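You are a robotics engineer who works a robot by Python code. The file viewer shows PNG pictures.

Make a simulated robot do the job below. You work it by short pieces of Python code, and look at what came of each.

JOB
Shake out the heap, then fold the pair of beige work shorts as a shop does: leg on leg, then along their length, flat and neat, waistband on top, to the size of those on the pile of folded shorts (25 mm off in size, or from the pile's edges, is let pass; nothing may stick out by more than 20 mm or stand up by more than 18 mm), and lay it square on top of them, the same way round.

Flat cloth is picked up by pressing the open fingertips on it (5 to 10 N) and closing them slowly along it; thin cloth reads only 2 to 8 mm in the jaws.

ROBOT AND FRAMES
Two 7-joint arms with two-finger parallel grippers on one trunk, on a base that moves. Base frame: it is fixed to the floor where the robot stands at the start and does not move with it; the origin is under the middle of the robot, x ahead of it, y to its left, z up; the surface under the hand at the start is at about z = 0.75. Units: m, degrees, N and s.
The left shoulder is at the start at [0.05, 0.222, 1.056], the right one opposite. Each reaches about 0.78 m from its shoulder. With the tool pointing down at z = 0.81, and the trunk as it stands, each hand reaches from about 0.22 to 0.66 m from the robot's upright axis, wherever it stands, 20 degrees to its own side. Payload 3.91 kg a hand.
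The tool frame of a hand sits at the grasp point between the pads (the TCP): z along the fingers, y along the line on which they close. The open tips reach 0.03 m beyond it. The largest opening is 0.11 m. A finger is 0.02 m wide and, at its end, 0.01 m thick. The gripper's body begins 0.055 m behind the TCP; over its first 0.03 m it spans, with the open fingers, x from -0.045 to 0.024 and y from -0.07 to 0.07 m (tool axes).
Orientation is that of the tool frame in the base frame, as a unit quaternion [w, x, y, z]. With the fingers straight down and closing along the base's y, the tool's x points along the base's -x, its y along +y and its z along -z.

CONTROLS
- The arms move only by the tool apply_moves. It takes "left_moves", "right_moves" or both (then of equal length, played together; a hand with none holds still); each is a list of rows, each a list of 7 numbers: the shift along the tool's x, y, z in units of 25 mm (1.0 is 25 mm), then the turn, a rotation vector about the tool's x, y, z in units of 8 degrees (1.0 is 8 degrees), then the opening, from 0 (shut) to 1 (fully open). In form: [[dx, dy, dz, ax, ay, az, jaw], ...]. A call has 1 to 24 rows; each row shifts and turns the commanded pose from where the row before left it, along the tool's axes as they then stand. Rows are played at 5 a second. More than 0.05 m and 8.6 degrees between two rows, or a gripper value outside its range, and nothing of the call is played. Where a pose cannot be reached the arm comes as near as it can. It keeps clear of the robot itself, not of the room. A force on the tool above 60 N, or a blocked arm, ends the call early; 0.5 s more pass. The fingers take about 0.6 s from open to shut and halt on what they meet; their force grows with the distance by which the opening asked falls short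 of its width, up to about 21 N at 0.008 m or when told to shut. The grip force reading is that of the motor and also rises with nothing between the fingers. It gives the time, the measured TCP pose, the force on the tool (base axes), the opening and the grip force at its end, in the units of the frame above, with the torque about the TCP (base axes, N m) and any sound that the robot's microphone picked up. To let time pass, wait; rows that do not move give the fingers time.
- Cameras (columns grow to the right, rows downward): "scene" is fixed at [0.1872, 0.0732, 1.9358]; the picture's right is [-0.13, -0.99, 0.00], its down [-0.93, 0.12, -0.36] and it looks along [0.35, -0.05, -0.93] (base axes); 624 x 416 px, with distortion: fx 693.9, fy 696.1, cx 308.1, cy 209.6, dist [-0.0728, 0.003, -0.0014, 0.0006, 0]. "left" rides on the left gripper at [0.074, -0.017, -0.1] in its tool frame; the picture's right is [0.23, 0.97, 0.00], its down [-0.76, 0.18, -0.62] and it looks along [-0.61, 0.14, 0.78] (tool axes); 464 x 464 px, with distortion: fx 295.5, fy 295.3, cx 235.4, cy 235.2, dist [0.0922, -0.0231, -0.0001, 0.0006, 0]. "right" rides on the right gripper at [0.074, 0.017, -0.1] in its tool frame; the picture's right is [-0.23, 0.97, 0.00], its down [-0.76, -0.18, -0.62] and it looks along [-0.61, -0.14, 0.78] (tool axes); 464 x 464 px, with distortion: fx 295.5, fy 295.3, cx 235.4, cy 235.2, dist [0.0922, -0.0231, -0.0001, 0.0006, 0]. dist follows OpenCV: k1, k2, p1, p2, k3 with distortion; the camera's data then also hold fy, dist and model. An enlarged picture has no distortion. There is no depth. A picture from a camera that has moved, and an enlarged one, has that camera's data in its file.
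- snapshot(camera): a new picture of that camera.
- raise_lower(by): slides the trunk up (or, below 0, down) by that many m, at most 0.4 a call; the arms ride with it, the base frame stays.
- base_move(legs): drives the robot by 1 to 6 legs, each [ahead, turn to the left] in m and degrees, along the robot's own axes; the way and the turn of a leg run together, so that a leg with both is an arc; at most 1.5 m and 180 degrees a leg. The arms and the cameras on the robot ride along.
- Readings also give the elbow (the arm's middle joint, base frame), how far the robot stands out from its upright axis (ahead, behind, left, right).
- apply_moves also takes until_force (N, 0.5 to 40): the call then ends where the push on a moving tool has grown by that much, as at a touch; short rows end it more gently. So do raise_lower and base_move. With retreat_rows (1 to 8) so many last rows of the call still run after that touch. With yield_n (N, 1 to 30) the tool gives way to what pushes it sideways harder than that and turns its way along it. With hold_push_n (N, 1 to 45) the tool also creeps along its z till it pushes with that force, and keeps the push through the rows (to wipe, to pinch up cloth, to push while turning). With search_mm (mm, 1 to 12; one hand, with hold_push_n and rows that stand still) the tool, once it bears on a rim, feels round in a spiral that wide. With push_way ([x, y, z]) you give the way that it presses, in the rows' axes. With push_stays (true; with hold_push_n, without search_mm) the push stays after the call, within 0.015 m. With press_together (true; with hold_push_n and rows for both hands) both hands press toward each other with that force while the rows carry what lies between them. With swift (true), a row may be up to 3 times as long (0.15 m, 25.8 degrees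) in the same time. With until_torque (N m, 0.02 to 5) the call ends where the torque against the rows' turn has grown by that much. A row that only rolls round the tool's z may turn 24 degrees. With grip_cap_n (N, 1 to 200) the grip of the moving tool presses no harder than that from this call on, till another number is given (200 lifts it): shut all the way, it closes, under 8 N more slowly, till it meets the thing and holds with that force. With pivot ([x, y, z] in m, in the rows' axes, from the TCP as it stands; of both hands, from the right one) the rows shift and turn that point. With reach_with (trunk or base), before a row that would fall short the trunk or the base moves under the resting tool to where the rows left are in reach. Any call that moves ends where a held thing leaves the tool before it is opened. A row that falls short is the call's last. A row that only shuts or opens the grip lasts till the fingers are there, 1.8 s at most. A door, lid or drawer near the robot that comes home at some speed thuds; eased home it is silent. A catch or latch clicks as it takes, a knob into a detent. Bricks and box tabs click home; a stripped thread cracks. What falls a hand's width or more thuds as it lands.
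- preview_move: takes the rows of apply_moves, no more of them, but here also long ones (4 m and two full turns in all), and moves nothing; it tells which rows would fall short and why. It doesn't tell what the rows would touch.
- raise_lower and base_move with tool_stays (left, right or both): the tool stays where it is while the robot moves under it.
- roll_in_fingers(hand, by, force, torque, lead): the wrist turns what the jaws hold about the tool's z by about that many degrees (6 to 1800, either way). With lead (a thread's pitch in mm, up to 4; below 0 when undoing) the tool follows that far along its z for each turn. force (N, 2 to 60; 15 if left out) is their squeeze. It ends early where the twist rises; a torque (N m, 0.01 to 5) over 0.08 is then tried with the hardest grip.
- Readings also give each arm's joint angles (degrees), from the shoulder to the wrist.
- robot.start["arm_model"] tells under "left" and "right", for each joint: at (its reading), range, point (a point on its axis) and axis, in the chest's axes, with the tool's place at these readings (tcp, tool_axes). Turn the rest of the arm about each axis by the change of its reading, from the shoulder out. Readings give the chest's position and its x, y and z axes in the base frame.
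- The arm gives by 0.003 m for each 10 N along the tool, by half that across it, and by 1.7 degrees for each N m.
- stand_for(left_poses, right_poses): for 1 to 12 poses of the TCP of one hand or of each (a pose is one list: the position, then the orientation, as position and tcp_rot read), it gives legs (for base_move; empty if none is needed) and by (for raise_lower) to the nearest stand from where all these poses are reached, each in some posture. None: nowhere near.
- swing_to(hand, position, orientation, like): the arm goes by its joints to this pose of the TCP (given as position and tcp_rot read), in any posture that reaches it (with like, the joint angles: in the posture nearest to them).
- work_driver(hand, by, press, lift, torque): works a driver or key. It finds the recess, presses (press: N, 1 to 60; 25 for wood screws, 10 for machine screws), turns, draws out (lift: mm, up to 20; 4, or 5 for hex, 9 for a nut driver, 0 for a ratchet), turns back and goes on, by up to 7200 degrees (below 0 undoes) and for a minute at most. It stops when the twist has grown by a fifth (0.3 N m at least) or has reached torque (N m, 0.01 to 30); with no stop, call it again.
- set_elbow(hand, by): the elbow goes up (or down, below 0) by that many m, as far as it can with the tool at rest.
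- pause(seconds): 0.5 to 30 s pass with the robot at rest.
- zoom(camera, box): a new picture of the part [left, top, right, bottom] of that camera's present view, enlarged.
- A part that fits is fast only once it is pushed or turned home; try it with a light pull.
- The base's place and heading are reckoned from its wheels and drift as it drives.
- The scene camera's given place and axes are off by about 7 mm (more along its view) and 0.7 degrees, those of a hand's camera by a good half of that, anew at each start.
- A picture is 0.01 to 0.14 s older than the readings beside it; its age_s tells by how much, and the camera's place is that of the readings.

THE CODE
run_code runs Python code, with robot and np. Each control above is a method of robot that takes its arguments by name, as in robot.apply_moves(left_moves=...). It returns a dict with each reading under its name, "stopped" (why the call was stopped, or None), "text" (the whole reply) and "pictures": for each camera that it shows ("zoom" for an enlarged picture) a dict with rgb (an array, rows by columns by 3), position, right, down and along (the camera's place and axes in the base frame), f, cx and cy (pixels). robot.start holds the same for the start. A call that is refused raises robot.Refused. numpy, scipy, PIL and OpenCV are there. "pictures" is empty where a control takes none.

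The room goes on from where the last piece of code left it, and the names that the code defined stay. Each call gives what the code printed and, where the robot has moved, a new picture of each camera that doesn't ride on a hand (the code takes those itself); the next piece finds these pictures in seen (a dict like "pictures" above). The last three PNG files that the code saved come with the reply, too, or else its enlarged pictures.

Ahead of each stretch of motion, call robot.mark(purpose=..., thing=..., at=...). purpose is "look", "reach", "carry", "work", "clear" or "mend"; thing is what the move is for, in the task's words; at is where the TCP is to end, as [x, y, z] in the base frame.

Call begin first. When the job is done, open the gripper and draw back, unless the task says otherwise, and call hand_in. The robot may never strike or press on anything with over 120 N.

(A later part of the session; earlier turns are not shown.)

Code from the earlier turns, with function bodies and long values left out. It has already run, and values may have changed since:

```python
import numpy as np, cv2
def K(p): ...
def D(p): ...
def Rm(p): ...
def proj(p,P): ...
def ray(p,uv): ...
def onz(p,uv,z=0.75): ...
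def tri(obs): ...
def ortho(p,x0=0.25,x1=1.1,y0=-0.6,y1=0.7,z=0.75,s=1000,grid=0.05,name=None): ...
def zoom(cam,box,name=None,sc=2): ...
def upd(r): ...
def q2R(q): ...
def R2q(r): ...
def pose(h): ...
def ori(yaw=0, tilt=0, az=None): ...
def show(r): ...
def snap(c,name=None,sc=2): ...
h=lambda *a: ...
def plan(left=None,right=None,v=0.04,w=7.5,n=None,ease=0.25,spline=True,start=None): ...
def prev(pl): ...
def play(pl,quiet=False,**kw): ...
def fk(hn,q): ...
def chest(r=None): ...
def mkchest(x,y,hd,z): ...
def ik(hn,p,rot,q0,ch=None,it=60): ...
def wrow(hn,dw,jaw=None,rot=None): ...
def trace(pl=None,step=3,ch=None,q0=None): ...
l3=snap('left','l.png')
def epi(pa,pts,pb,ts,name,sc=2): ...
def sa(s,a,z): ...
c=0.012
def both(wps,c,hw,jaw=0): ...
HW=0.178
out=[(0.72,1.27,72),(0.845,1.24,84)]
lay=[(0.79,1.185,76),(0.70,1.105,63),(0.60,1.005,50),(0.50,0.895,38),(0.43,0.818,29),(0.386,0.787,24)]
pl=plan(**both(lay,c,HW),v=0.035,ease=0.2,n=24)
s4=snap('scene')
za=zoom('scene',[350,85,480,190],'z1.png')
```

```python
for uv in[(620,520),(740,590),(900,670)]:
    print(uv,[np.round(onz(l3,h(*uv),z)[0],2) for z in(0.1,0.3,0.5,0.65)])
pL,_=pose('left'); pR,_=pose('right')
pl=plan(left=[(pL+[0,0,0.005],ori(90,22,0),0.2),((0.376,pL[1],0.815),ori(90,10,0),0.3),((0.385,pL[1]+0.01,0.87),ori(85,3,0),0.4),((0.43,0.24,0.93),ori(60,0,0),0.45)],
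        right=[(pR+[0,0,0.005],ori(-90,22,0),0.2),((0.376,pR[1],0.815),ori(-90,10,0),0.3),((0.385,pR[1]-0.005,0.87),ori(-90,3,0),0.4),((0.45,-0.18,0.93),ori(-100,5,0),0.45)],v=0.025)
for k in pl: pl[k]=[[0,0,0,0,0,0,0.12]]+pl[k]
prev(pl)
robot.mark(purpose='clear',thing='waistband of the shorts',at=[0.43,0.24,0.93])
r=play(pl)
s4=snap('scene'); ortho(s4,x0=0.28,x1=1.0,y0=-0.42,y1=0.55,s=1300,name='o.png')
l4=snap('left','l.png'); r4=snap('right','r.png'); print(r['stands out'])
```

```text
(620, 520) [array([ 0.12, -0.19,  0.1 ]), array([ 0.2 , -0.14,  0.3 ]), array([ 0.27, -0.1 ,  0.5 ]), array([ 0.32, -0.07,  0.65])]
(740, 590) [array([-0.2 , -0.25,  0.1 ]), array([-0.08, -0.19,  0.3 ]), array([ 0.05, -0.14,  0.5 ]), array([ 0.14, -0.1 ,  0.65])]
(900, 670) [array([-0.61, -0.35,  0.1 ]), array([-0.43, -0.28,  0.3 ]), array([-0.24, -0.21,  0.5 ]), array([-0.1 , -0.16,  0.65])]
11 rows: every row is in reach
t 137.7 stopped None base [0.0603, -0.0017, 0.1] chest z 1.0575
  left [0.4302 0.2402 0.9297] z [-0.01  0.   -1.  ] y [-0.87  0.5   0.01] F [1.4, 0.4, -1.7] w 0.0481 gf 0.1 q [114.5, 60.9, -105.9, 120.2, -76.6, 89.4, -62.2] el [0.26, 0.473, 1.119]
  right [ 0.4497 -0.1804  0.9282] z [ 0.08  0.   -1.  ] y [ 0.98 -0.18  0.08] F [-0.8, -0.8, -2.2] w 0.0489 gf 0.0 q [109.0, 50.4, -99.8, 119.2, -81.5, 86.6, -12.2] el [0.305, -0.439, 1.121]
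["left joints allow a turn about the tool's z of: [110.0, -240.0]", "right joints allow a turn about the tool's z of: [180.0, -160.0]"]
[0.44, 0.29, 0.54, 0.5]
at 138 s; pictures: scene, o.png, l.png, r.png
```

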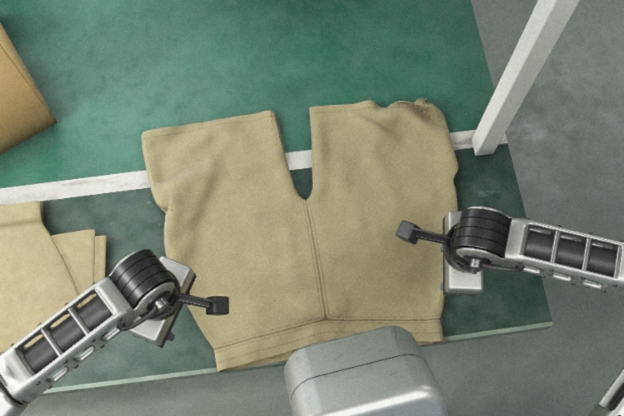

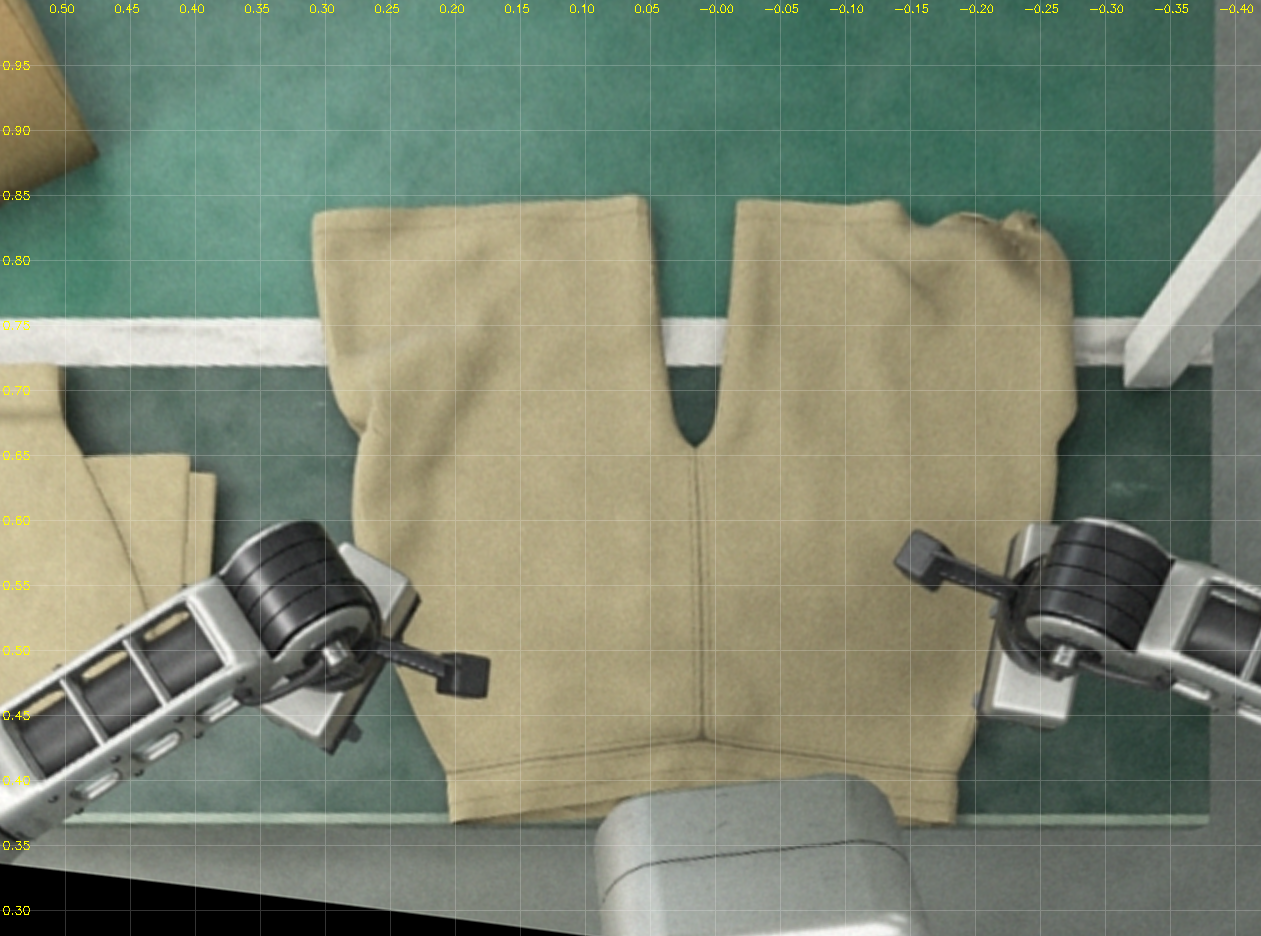

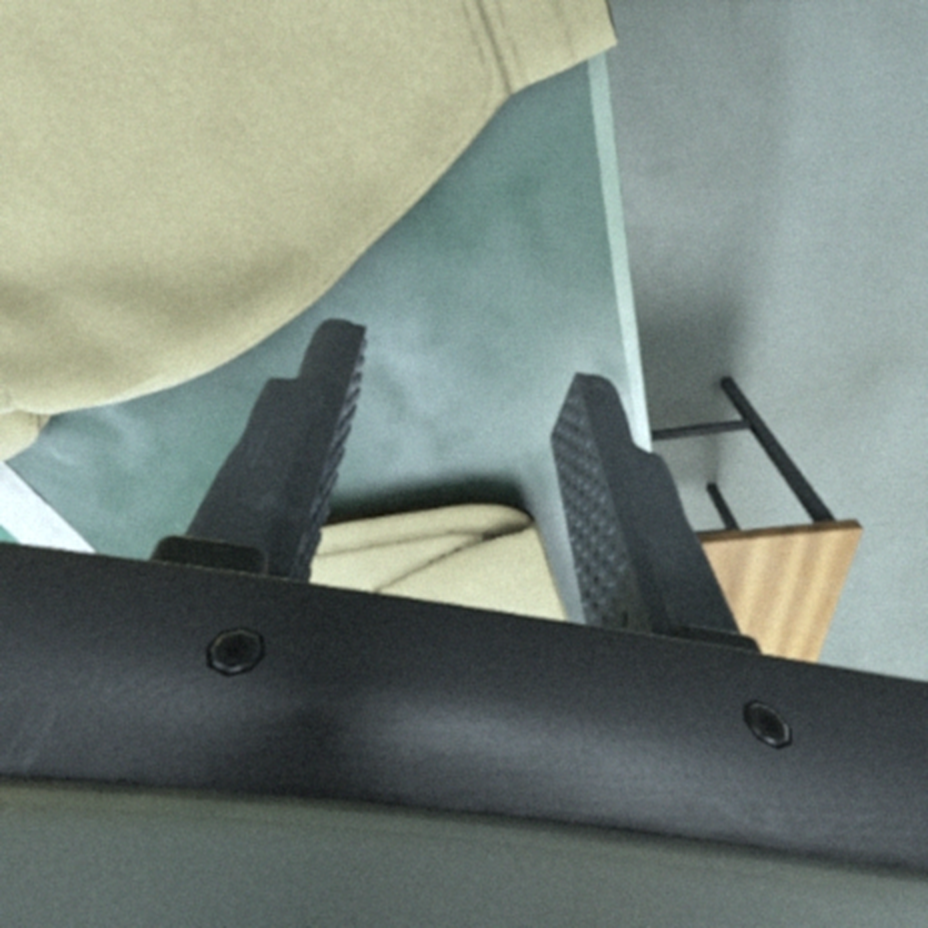

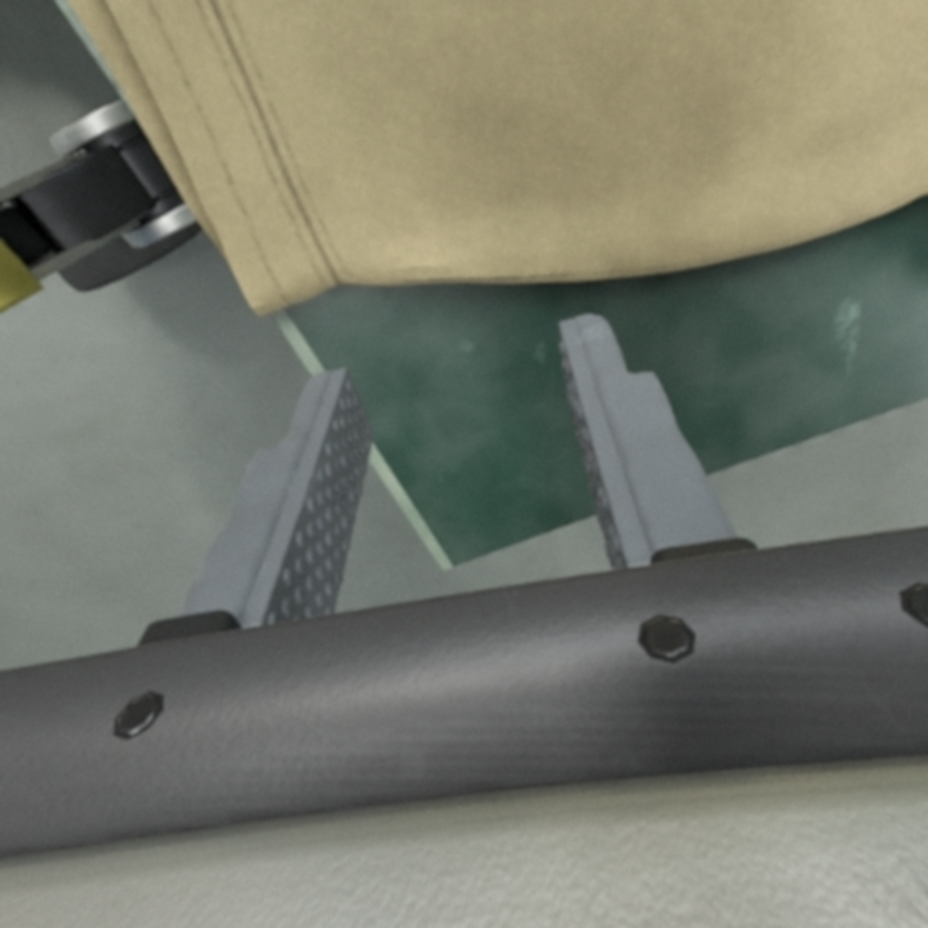

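```python
flat0=s4
robot.mark(purpose='reach',thing='rumpled hem corner of the shorts',at=[0.82,-0.24,0.87])
r=upd(robot.base_move(legs=[[0.08,0]])); show(r)
pl=plan(right=[((0.68,-0.19,0.92),ori(-160,22,-25),0.5),((0.825,-0.225,0.875),ori(-215,38,-35),0.55)])
prev(pl); trace()
```

```text
t 138.9 stopped None base [0.1386, 0.0, -0.1] chest z 1.0575
  left [0.5095 0.2401 0.9293] z [-0.01  0.   -1.  ] y [-0.87  0.5   0.01] F [2.1, -0.2, -2.7] w 0.0481 gf 0.1 q [114.5, 60.9, -105.9, 120.2, -76.7, 89.3, -62.1] el [0.34, 0.473, 1.119]
  right [ 0.5289 -0.1803  0.9279] z [ 0.08  0.   -1.  ] y [ 0.98 -0.18  0.08] F [-0.8, -0.1, 0.1] w 0.0489 gf 0.1 q [108.9, 50.4, -99.9, 119.2, -81.6, 86.5, -12.2] el [0.385, -0.4391, 1.121]
19 rows: every row is in reach
right 0 [ 0.53 -0.18  0.93] [ 110.   50. -101.  119.  -81.   86.  -12.] 0.0 0.0 [ 0.38 -0.44  1.12]
right 3 [ 0.56 -0.18  0.93] [ 110.   48. -102.  115.  -85.   84.   -2.] 0.0 0.0 [ 0.39 -0.43  1.13]
right 6 [ 0.61 -0.18  0.93] [ 108.   44. -102.  107.  -92.   82.   14.] 0.0 0.0 [ 0.41 -0.42  1.12]
right 9 [ 0.66 -0.19  0.92] [ 105.   39. -102.   97.  -99.   82.   32.] 0.0 0.0 [ 0.43 -0.39  1.12]
right 12 [ 0.72 -0.2   0.91] [ 101.   33. -102.   86. -107.   79.   49.] 0.0 0.0 [ 0.45 -0.37  1.1 ]
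right 15 [ 0.78 -0.21  0.89] [  96.   27. -102.   71. -114.   75.   66.] 0.0 0.0 [ 0.46 -0.34  1.08]
right 18 [ 0.82 -0.22  0.88] [  93.   20. -103.   56. -118.   71.   76.] 0.0 0.0 [ 0.48 -0.31  1.07]
right 19 [ 0.82 -0.22  0.88] [  92.   18. -103.   52. -118.   70.   78.] 0.0 0.0 [ 0.48 -0.3   1.06]
at 139 s; pictures: scene
```

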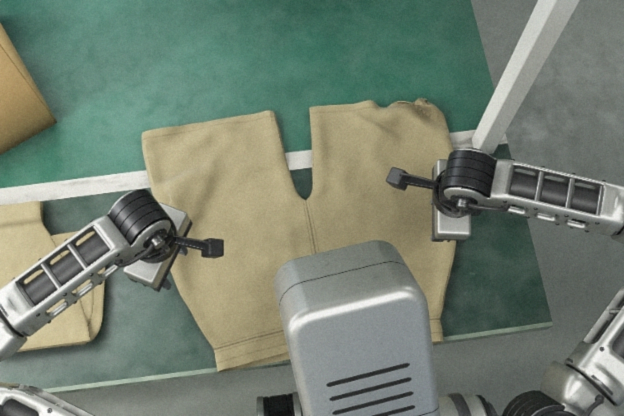

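```python
r=play(pl)
r5=snap('right','r.png')
u=proj(r5,[0.82,-0.23,0.76])[0]; print(u)
zr=zoom('right',[u[0]-110,u[1]-110,u[0]+110,u[1]+110],'z1.png')
```

```text
t 143.2 stopped None base [0.139, 0.0, -0.1] chest z 1.0578
  left [0.5096 0.2401 0.9296] z [-0.01  0.   -1.  ] y [-0.87  0.5   0.01] F [1.4, -0.3, -2.5] w 0.0481 gf 0.0 q [114.5, 60.9, -105.9, 120.2, -76.7, 89.3, -62.1] el [0.34, 0.473, 1.12]
  right [ 0.8251 -0.2251  0.8754] z [ 0.51 -0.35 -0.79] y [-0.57 -0.82 -0.  ] F [-2.1, 0.1, -0.7] w 0.061 gf 0.0 q [92.6, 18.1, -104.1, 52.2, -117.5, 69.4, 77.9] el [0.479, -0.296, 1.066]
["right joints allow a turn about the tool's z of: [100.0, -250.0]"]
[263.45772142 228.56851294]
at 143 s; pictures: scene, r.png, z1.png
```

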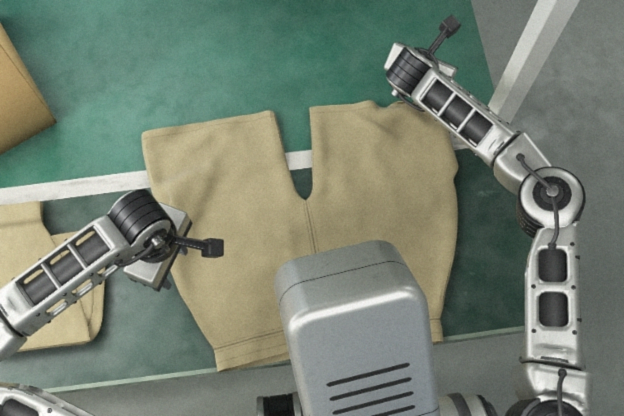

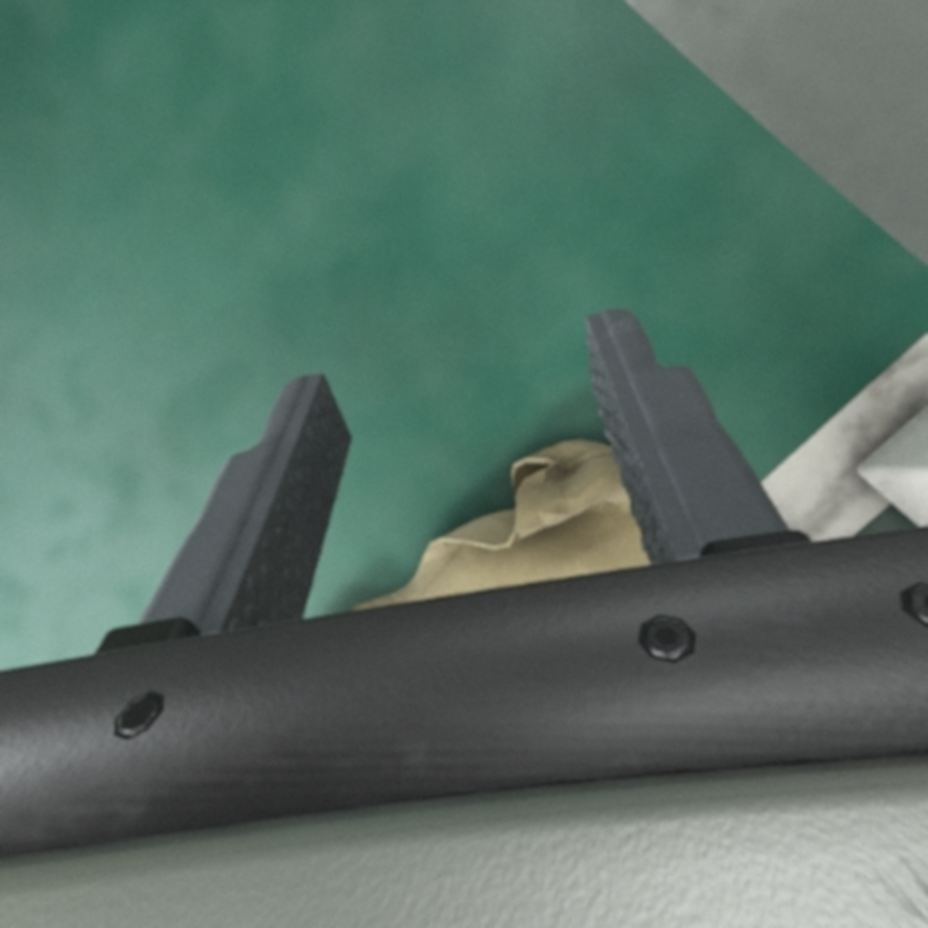

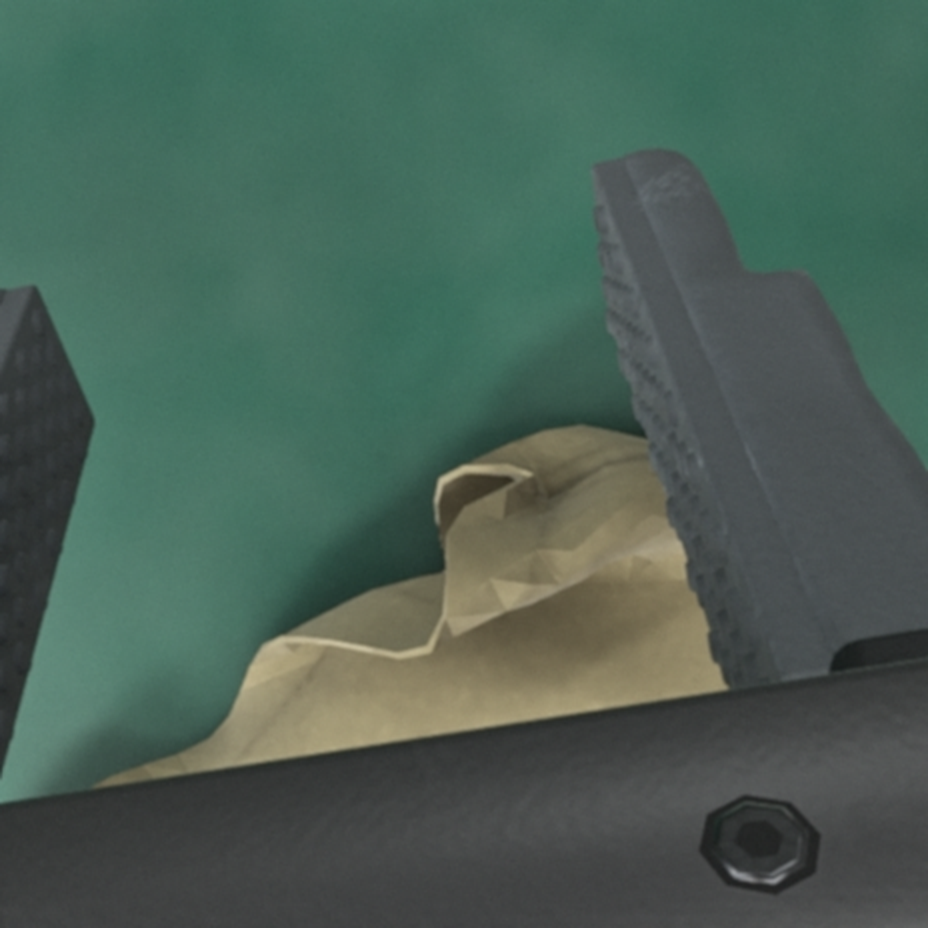

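```python
zr=zoom('right',[235,200,325,290],'z1.png')
print('tip',tri([(za,h(712,115)),(r5,h(548,460))]),tri([(za,h(680,104)),(r5,h(514,465))]))
print('edge',tri([(za,h(487,130)),(r5,h(440,541))]),tri([(za,h(600,141)),(r5,h(500,548))]))
epi(za,[(712,115),(680,104),(652,104),(487,130),(600,141),(770,160),(850,240)],zr,np.arange(1.30,1.42,0.01),'z2.png')
```

```text
tip (array([ 0.81297625, -0.23596244,  0.7866045 ]), [array([-1.3, -0.5]), array([ 1. , -0.3])]) (array([ 0.81924831, -0.22777503,  0.78468573]), [array([-5.2, -2.3]), array([ 3.7, -0.9])])
edge (array([ 0.82065443, -0.18437945,  0.77764011]), [array([0.2, 0.1]), array([-0.1,  0. ])]) (array([ 0.80280009, -0.20415298,  0.80022928]), [array([-2.6, -1.5]), array([ 2.1, -0.3])])
at 143 s; pictures: z1.png, z2.png
```

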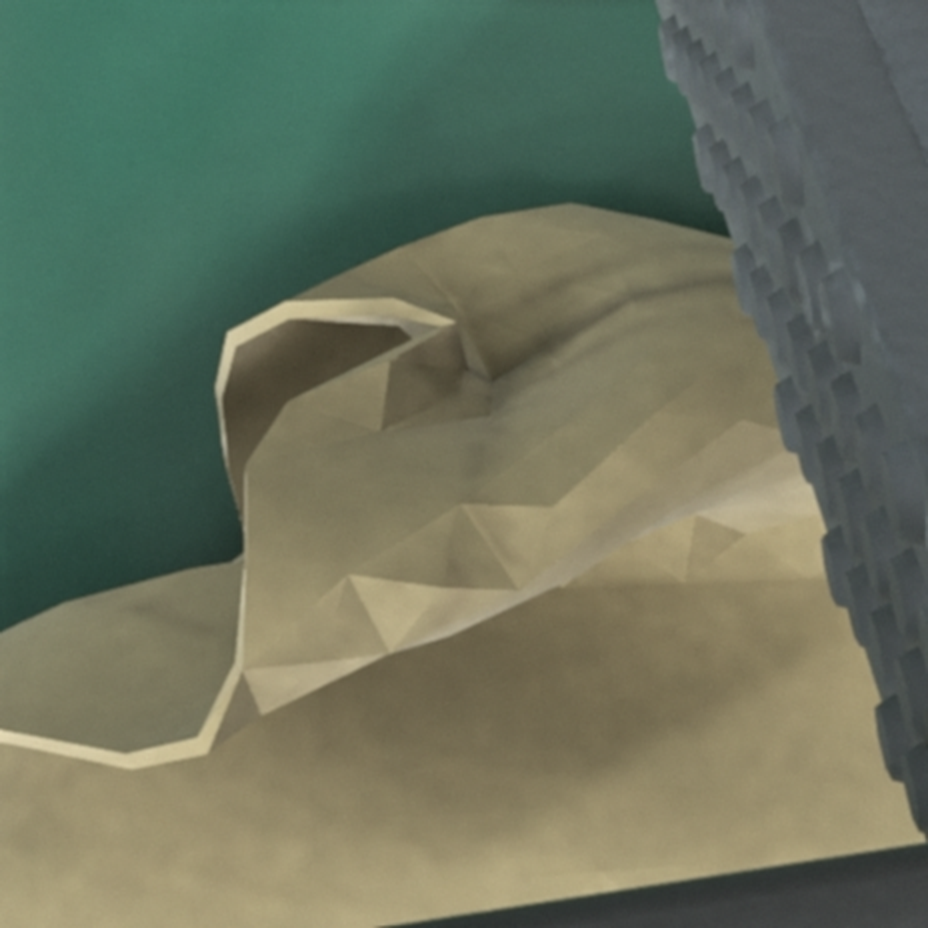

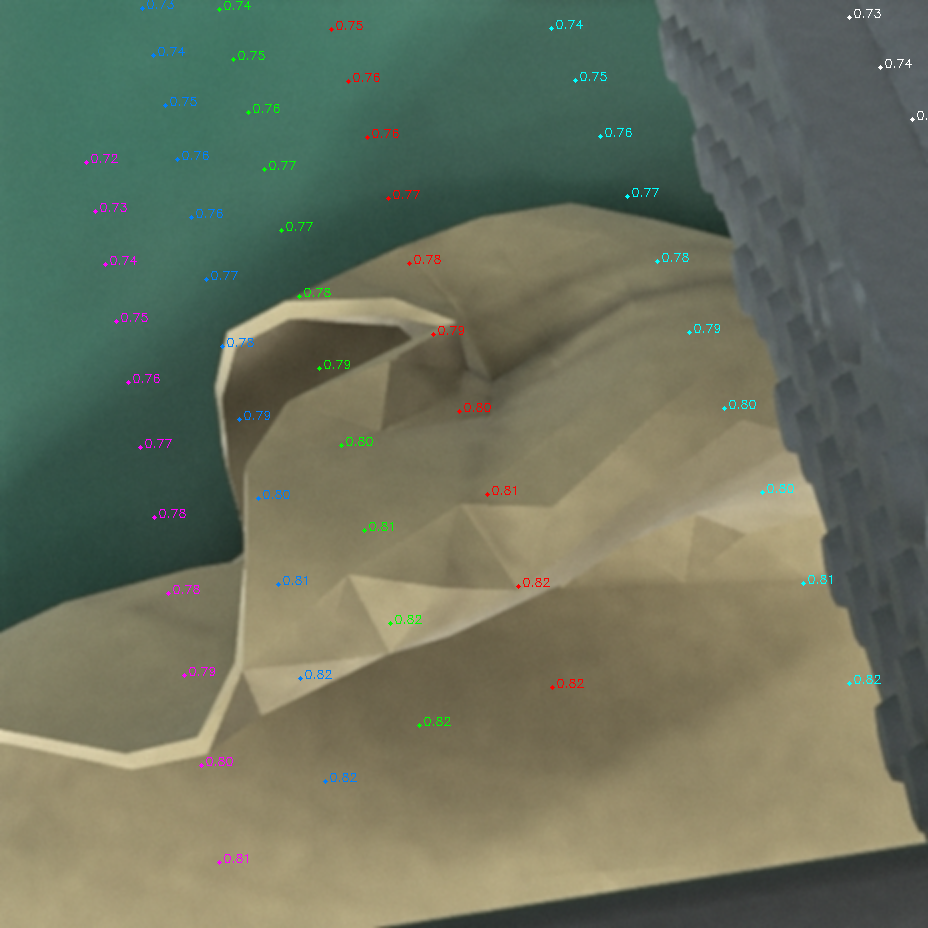

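```python
Rc=ori(-125,24,-25); ax=Rc.apply([0,0,1]); T=np.array([0.818,-0.233,0.771]); G=T-0.03*ax
pl=plan(right=[(G-0.05*ax+[0,0,0.005],ori(-135,26,-27),0.36),(G-0.018*ax,Rc,0.32)],v=0.03)
prev(pl); trace()
robot.mark(purpose='reach',thing='rumpled hem corner of the shorts',at=list(G))
r=play(pl)
r6=snap('right','r.png'); zr=zoom('right',[150,90,330,270],'z1.png')
```

```text
15 rows: every row is in reach
right 0 [ 0.83 -0.23  0.88] [  93.   18. -104.   52. -117.   69.   78.] 0.0 0.0 [ 0.48 -0.3   1.07]
right 3 [ 0.81 -0.22  0.87] [  94.   22. -104.   60. -117.   70.   68.] 0.0 0.0 [ 0.47 -0.32  1.07]
right 6 [ 0.8  -0.22  0.87] [  94.   25. -103.   65. -115.   70.   47.] 0.0 0.0 [ 0.47 -0.33  1.07]
right 9 [ 0.79 -0.22  0.86] [  93.   26. -101.   65. -112.   70.   23.] 0.0 0.0 [ 0.47 -0.34  1.07]
right 12 [ 0.79 -0.22  0.85] [  91.   25. -100.   61. -109.   71.   -1.] 0.0 0.0 [ 0.47 -0.33  1.06]
right 15 [ 0.8  -0.22  0.81] [  86.   22.  -98.   51. -108.   67.  -20.] 0.0 0.0 [ 0.47 -0.31  1.04]
t 146.7 stopped None base [0.139, 0.0, -0.1] chest z 1.0573
  left [0.5095 0.24   0.9296] z [-0.01 -0.   -1.  ] y [-0.87  0.5   0.  ] F [1.9, -0.9, -2.4] w 0.0481 gf 0.0 q [114.5, 60.9, -105.9, 120.2, -76.7, 89.4, -62.1] el [0.34, 0.473, 1.119]
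  right [ 0.8005 -0.224   0.815 ] z [ 0.37 -0.17 -0.91] y [ 0.74 -0.54  0.4 ] F [-0.7, -0.2, 1.2] w 0.0348 gf 0.1 q [90.2, 20.9, -107.7, 51.3, -100.0, 63.3, -18.9] el [0.475, -0.311, 1.052]
["right joints allow a turn about the tool's z of: [190.0, -150.0]"]
at 147 s; pictures: scene, r.png, z1.png
```

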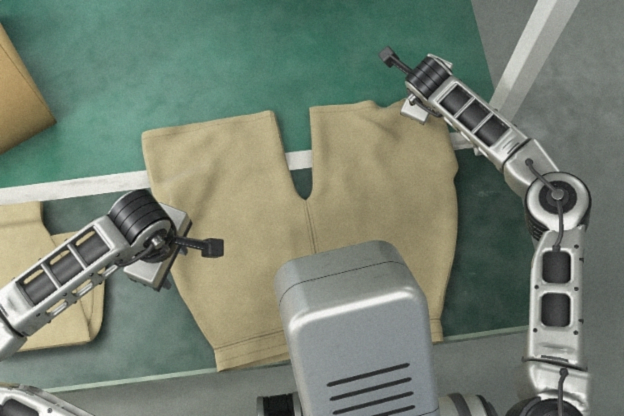

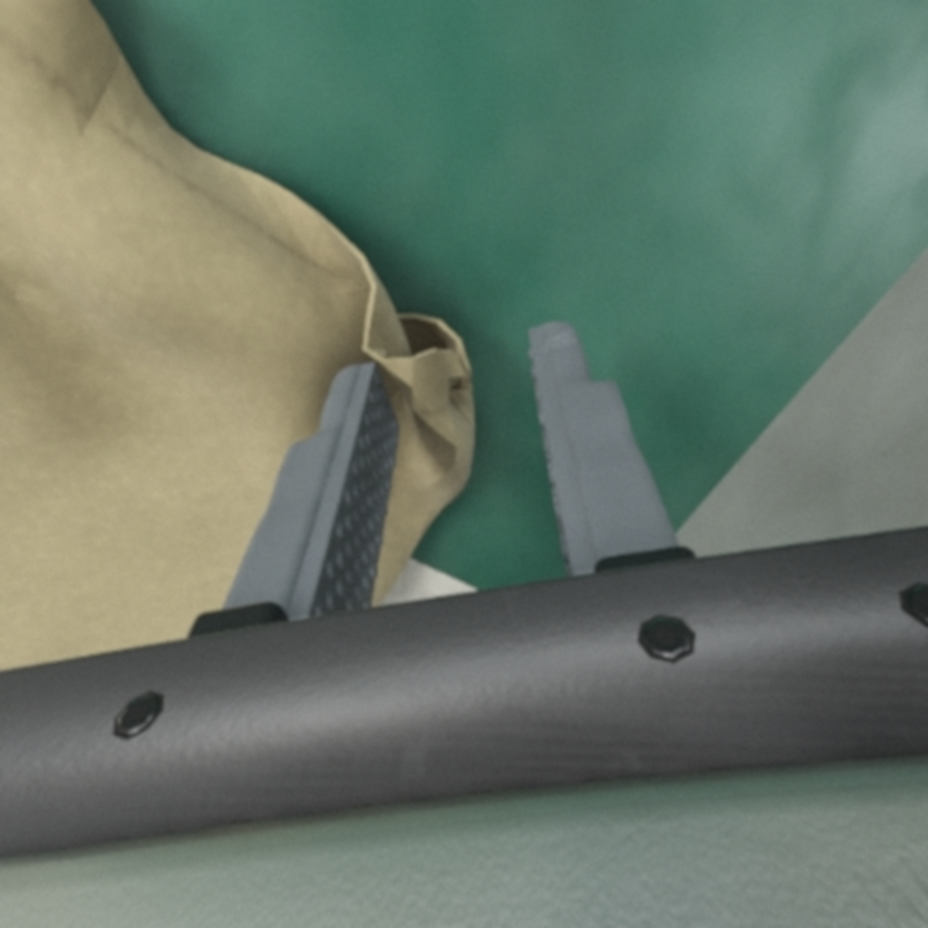

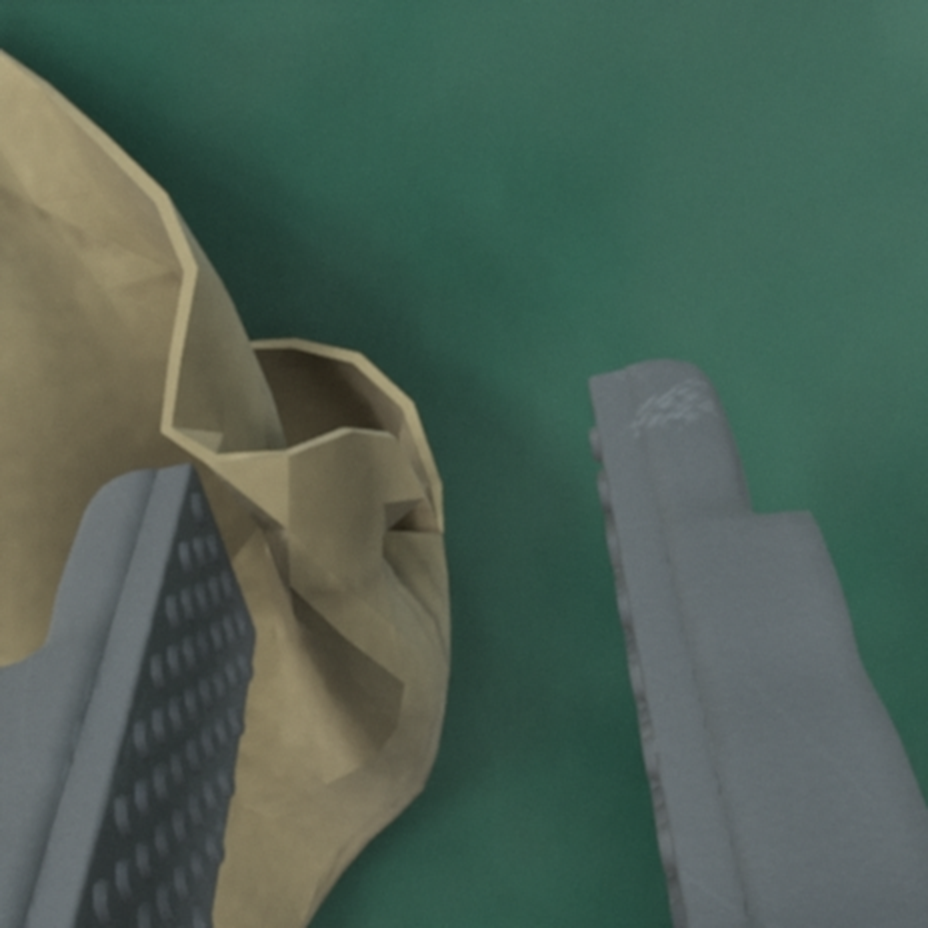

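```python
tp,res=tri([(r5,h(548,460)),(zr,h(440,532))]); print(tp,res)
rg,res=tri([(r5,h(500,548)),(zr,h(168,430))]); print(rg,res)
p,rot=pose('right'); print('in tool',rot.inv().apply(tp-p),rot.inv().apply(rg-p))
```

```text
[ 0.81151458 -0.23509317  0.77984373] [array([1.6, 1.9]), array([ 6. , -6.7])]
[ 0.8034916  -0.20131776  0.79049891] [array([-0.2, -0.3]), array([-1. ,  1.2])]
in tool [-0.00565721  0.00012795  0.03805683] [ 0.01861173 -0.01970861  0.01972083]
at 147 s; pictures: none, as the robot has not moved
```

```python
rows=[[-0.12,0.10,0.2,0,0,0,0.27],[-0.08,0.04,0.35,0,0,0,0.25],[0,0,0.27,0,0,0,0.25],[0,0,0,0,0,0,0.12],[0,0,0,0,0,0,0],[0,0,0,0,0,0,0]]
r=play({'right_moves':rows})
r6=snap('right','r.png'); zr=zoom('right',[150,90,330,270],'z1.png')
```

```text
t 148.7 stopped None base [0.139, 0.0, -0.1] chest z 1.0572
  left [0.5096 0.2401 0.9295] z [-0.01  0.   -1.  ] y [-0.87  0.5   0.01] F [2.0, -0.8, -2.5] w 0.0481 gf 0.1 q [114.5, 60.9, -105.9, 120.2, -76.7, 89.4, -62.1] el [0.34, 0.473, 1.119]
  right [ 0.8079 -0.2336  0.7975] z [ 0.37 -0.17 -0.91] y [ 0.74 -0.54  0.4 ] F [-0.1, -1.3, 0.8] w 0.0022 gf 21.2 q [87.7, 19.6, -107.3, 46.1, -99.5, 61.2, -22.1] el [0.477, -0.304, 1.04]
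["right joints allow a turn about the tool's z of: [190.0, -150.0]"]
at 149 s; pictures: scene, r.png, z1.png
```

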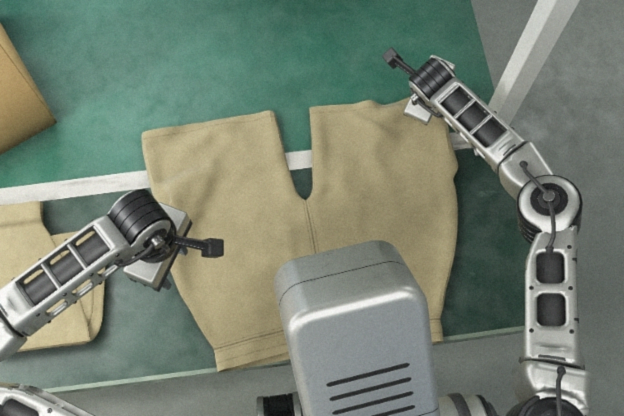

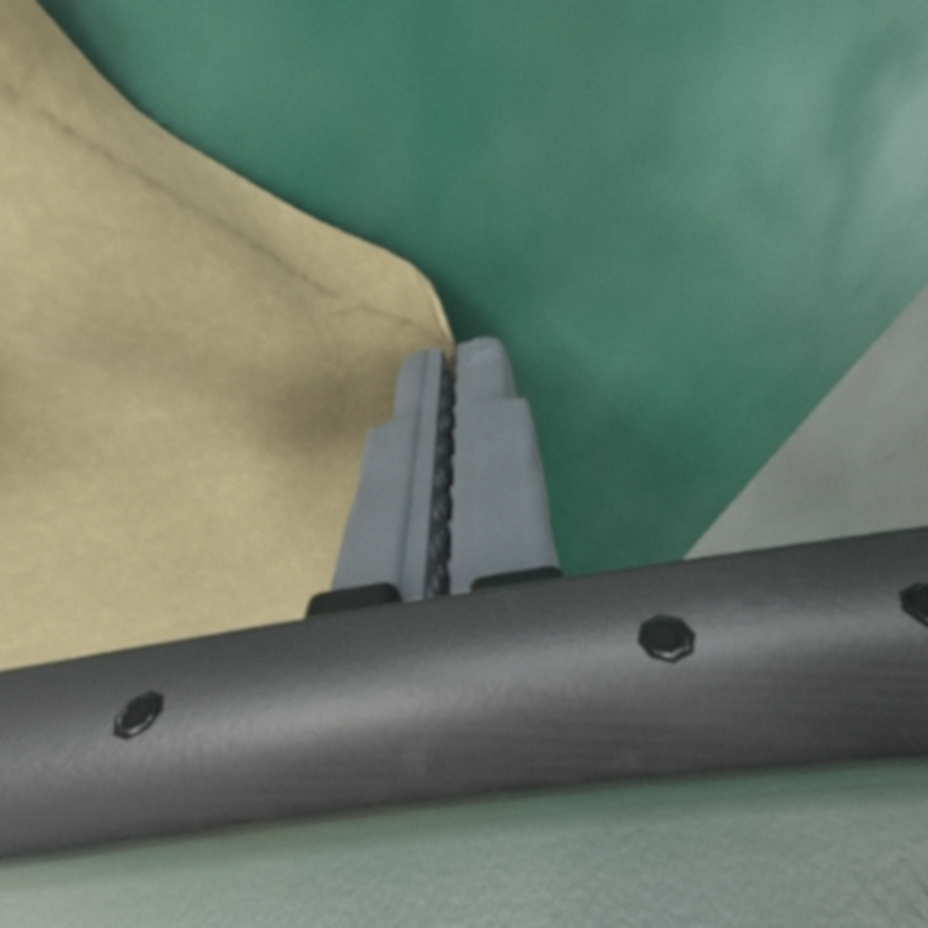

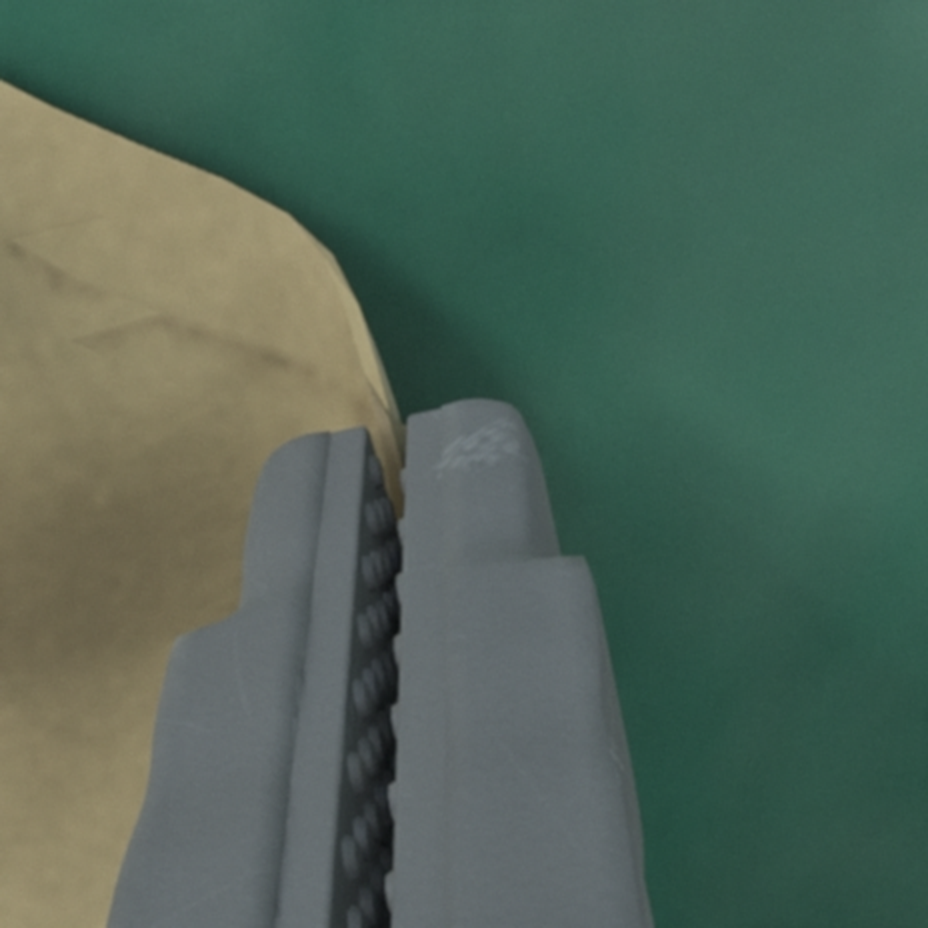

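```python
Rc2=ori(-128,35,-38); T2=np.array([0.848,-0.288,0.766]); G2=T2-0.03*Rc2.apply([0,0,1])
pl=plan(right=[(G2,Rc2,0)],v=0.012)
prev(pl); trace()
robot.mark(purpose='work',thing='pull the hem corner of the shorts flat',at=list(G2))
r=play(pl)
r6=snap('right','r.png'); s5=snap('scene'); ortho(s5,x0=0.28,x1=1.0,y0=-0.42,y1=0.55,s=1300,name='o.png')
```

```text
6 rows: every row is in reach
right 0 [ 0.81 -0.23  0.8 ] [  87.   20. -104.   46. -102.   62.  -22.] 0.0 0.0 [ 0.48 -0.31  1.04]
right 3 [ 0.82 -0.26  0.79] [  84.   19. -102.   42. -111.   62.  -20.] 0.0 0.0 [ 0.48 -0.3   1.02]
right 6 [ 0.83 -0.28  0.79] [  83.   16. -103.   36. -116.   60.  -19.] 0.0 0.0 [ 0.48 -0.29  1.02]
t 150.3 stopped None base [0.139, 0.0001, -0.1] chest z 1.0572
  left [0.5096 0.2402 0.9295] z [-0.01 -0.   -1.  ] y [-0.87  0.5   0.  ] F [1.9, -0.8, -2.2] w 0.0481 gf 0.0 q [114.5, 60.9, -105.9, 120.2, -76.7, 89.4, -62.1] el [0.34, 0.473, 1.119]
  right [ 0.8342 -0.2771  0.7902] z [ 0.45 -0.36 -0.82] y [ 0.65 -0.5   0.57] F [-1.7, -0.6, -0.1] w 0.0022 gf 21.4 q [85.3, 14.8, -112.5, 35.4, -107.8, 57.5, -18.0] el [0.481, -0.281, 1.026]
["right joints allow a turn about the tool's z of: [190.0, -150.0]"]
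at 150 s; pictures: scene, r.png, o.png
```

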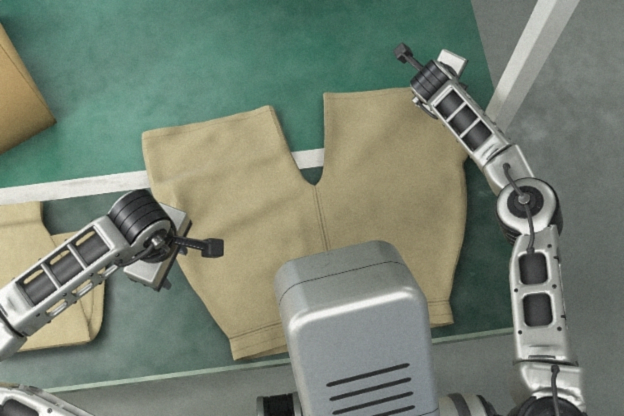

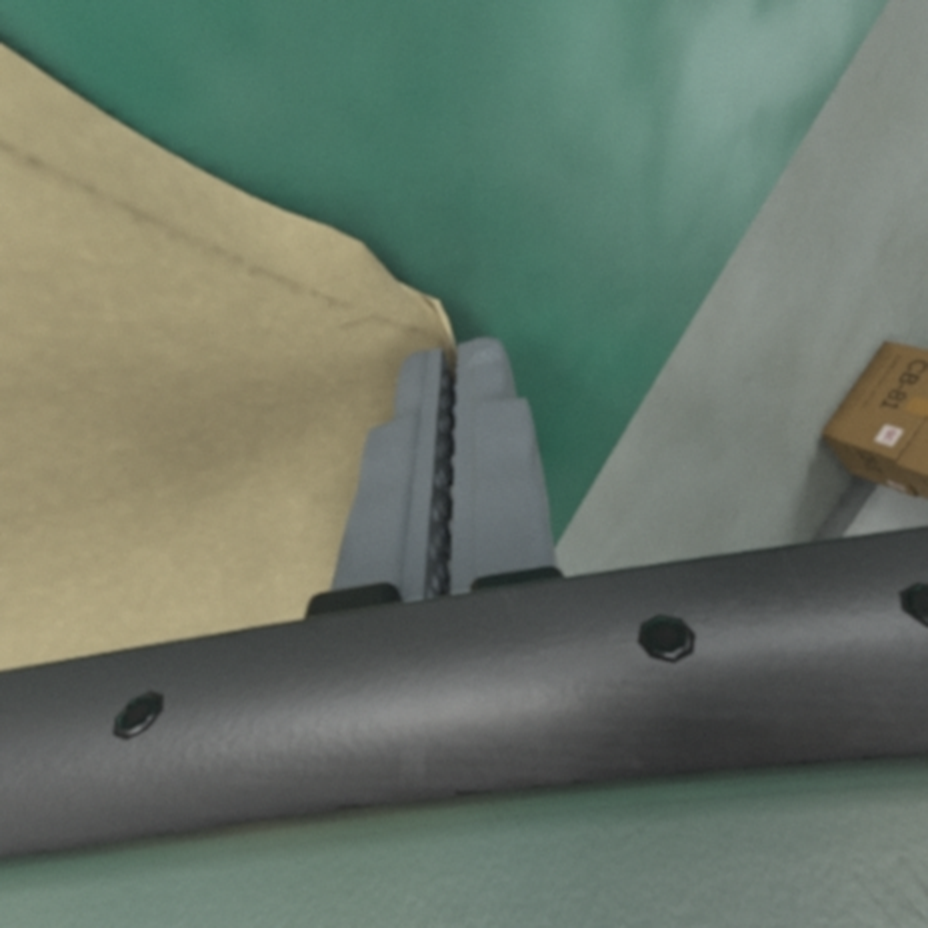

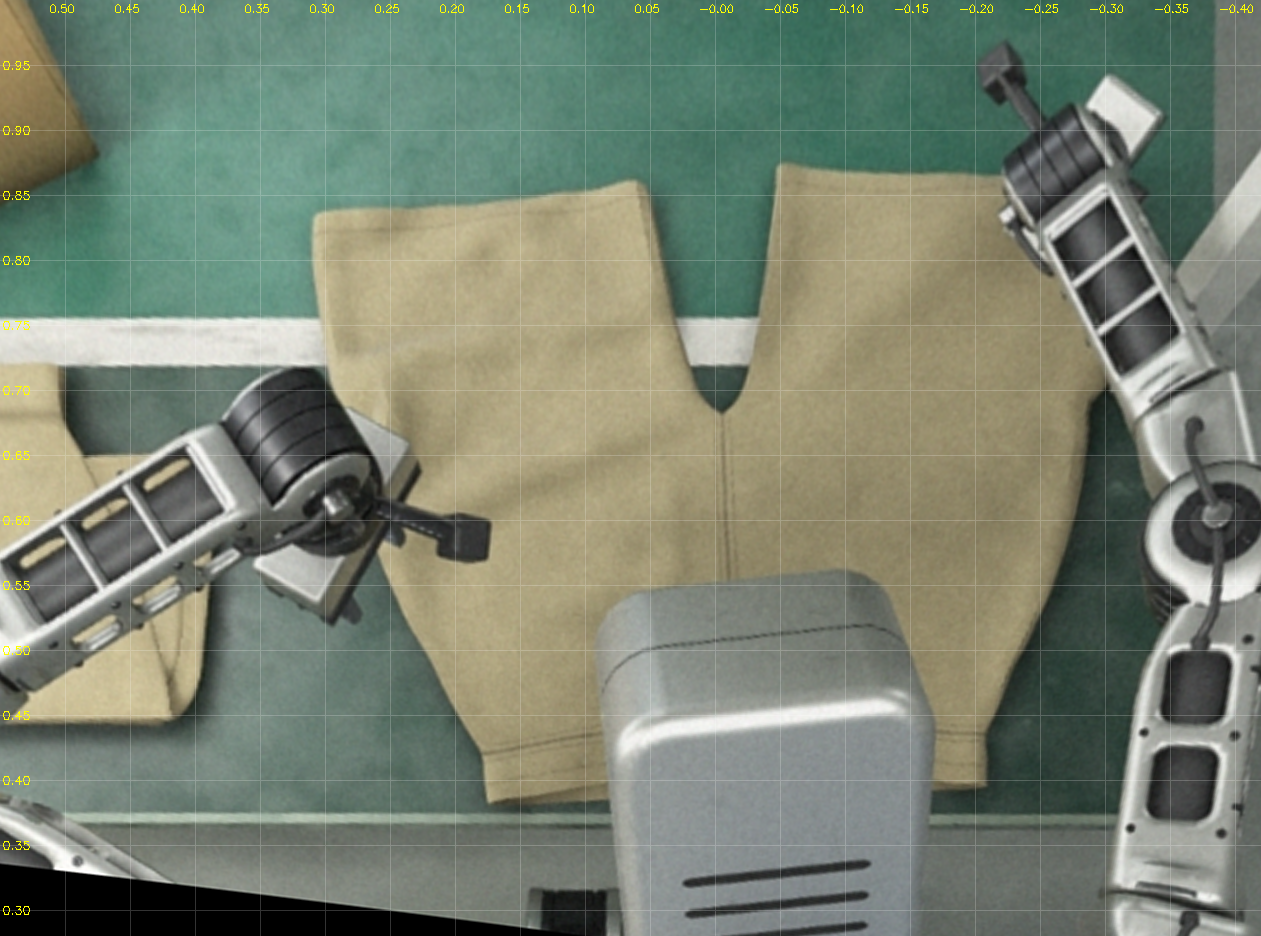

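```python
p,rot=pose('right')
pl=plan(right=[(p+[0.002,-0.002,0.008],rot,0.3),(p+[-0.005,0.005,0.05],rot,0.4),((0.80,-0.23,0.87),ori(-135,28,-30),0.45)],v=0.025)
pl['right_moves']=[[0,0,-0.08,0,0,0,0.15]]+pl['right_moves']
robot.mark(purpose='clear',thing='hem corner of the shorts',at=[0.80,-0.23,0.87])
r=play(pl)
r6=snap('right','r.png'); u=proj(r6,[0.83,-0.28,0.76])[0]; zr=zoom('right',[u[0]-90,u[1]-90,u[0]+90,u[1]+90],'z1.png')
```

```text
t 152.2 stopped None base [0.139, 0.0, -0.1] chest z 1.0572
  left [0.5096 0.2401 0.9295] z [-0.01  0.   -1.  ] y [-0.87  0.5   0.01] F [1.9, -1.0, -2.2] w 0.0481 gf 0.0 q [114.5, 60.9, -105.9, 120.2, -76.6, 89.4, -62.1] el [0.34, 0.473, 1.119]
  right [ 0.7985 -0.2301  0.8715] z [ 0.41 -0.24 -0.88] y [ 0.61 -0.65  0.46] F [-0.3, -2.1, -1.3] w 0.0481 gf 0.1 q [96.5, 23.3, -107.9, 58.0, -103.5, 68.6, -5.1] el [0.47, -0.322, 1.083]
["right joints allow a turn about the tool's z of: [180.0, -160.0]"]
at 152 s; pictures: scene, r.png, z1.png
```

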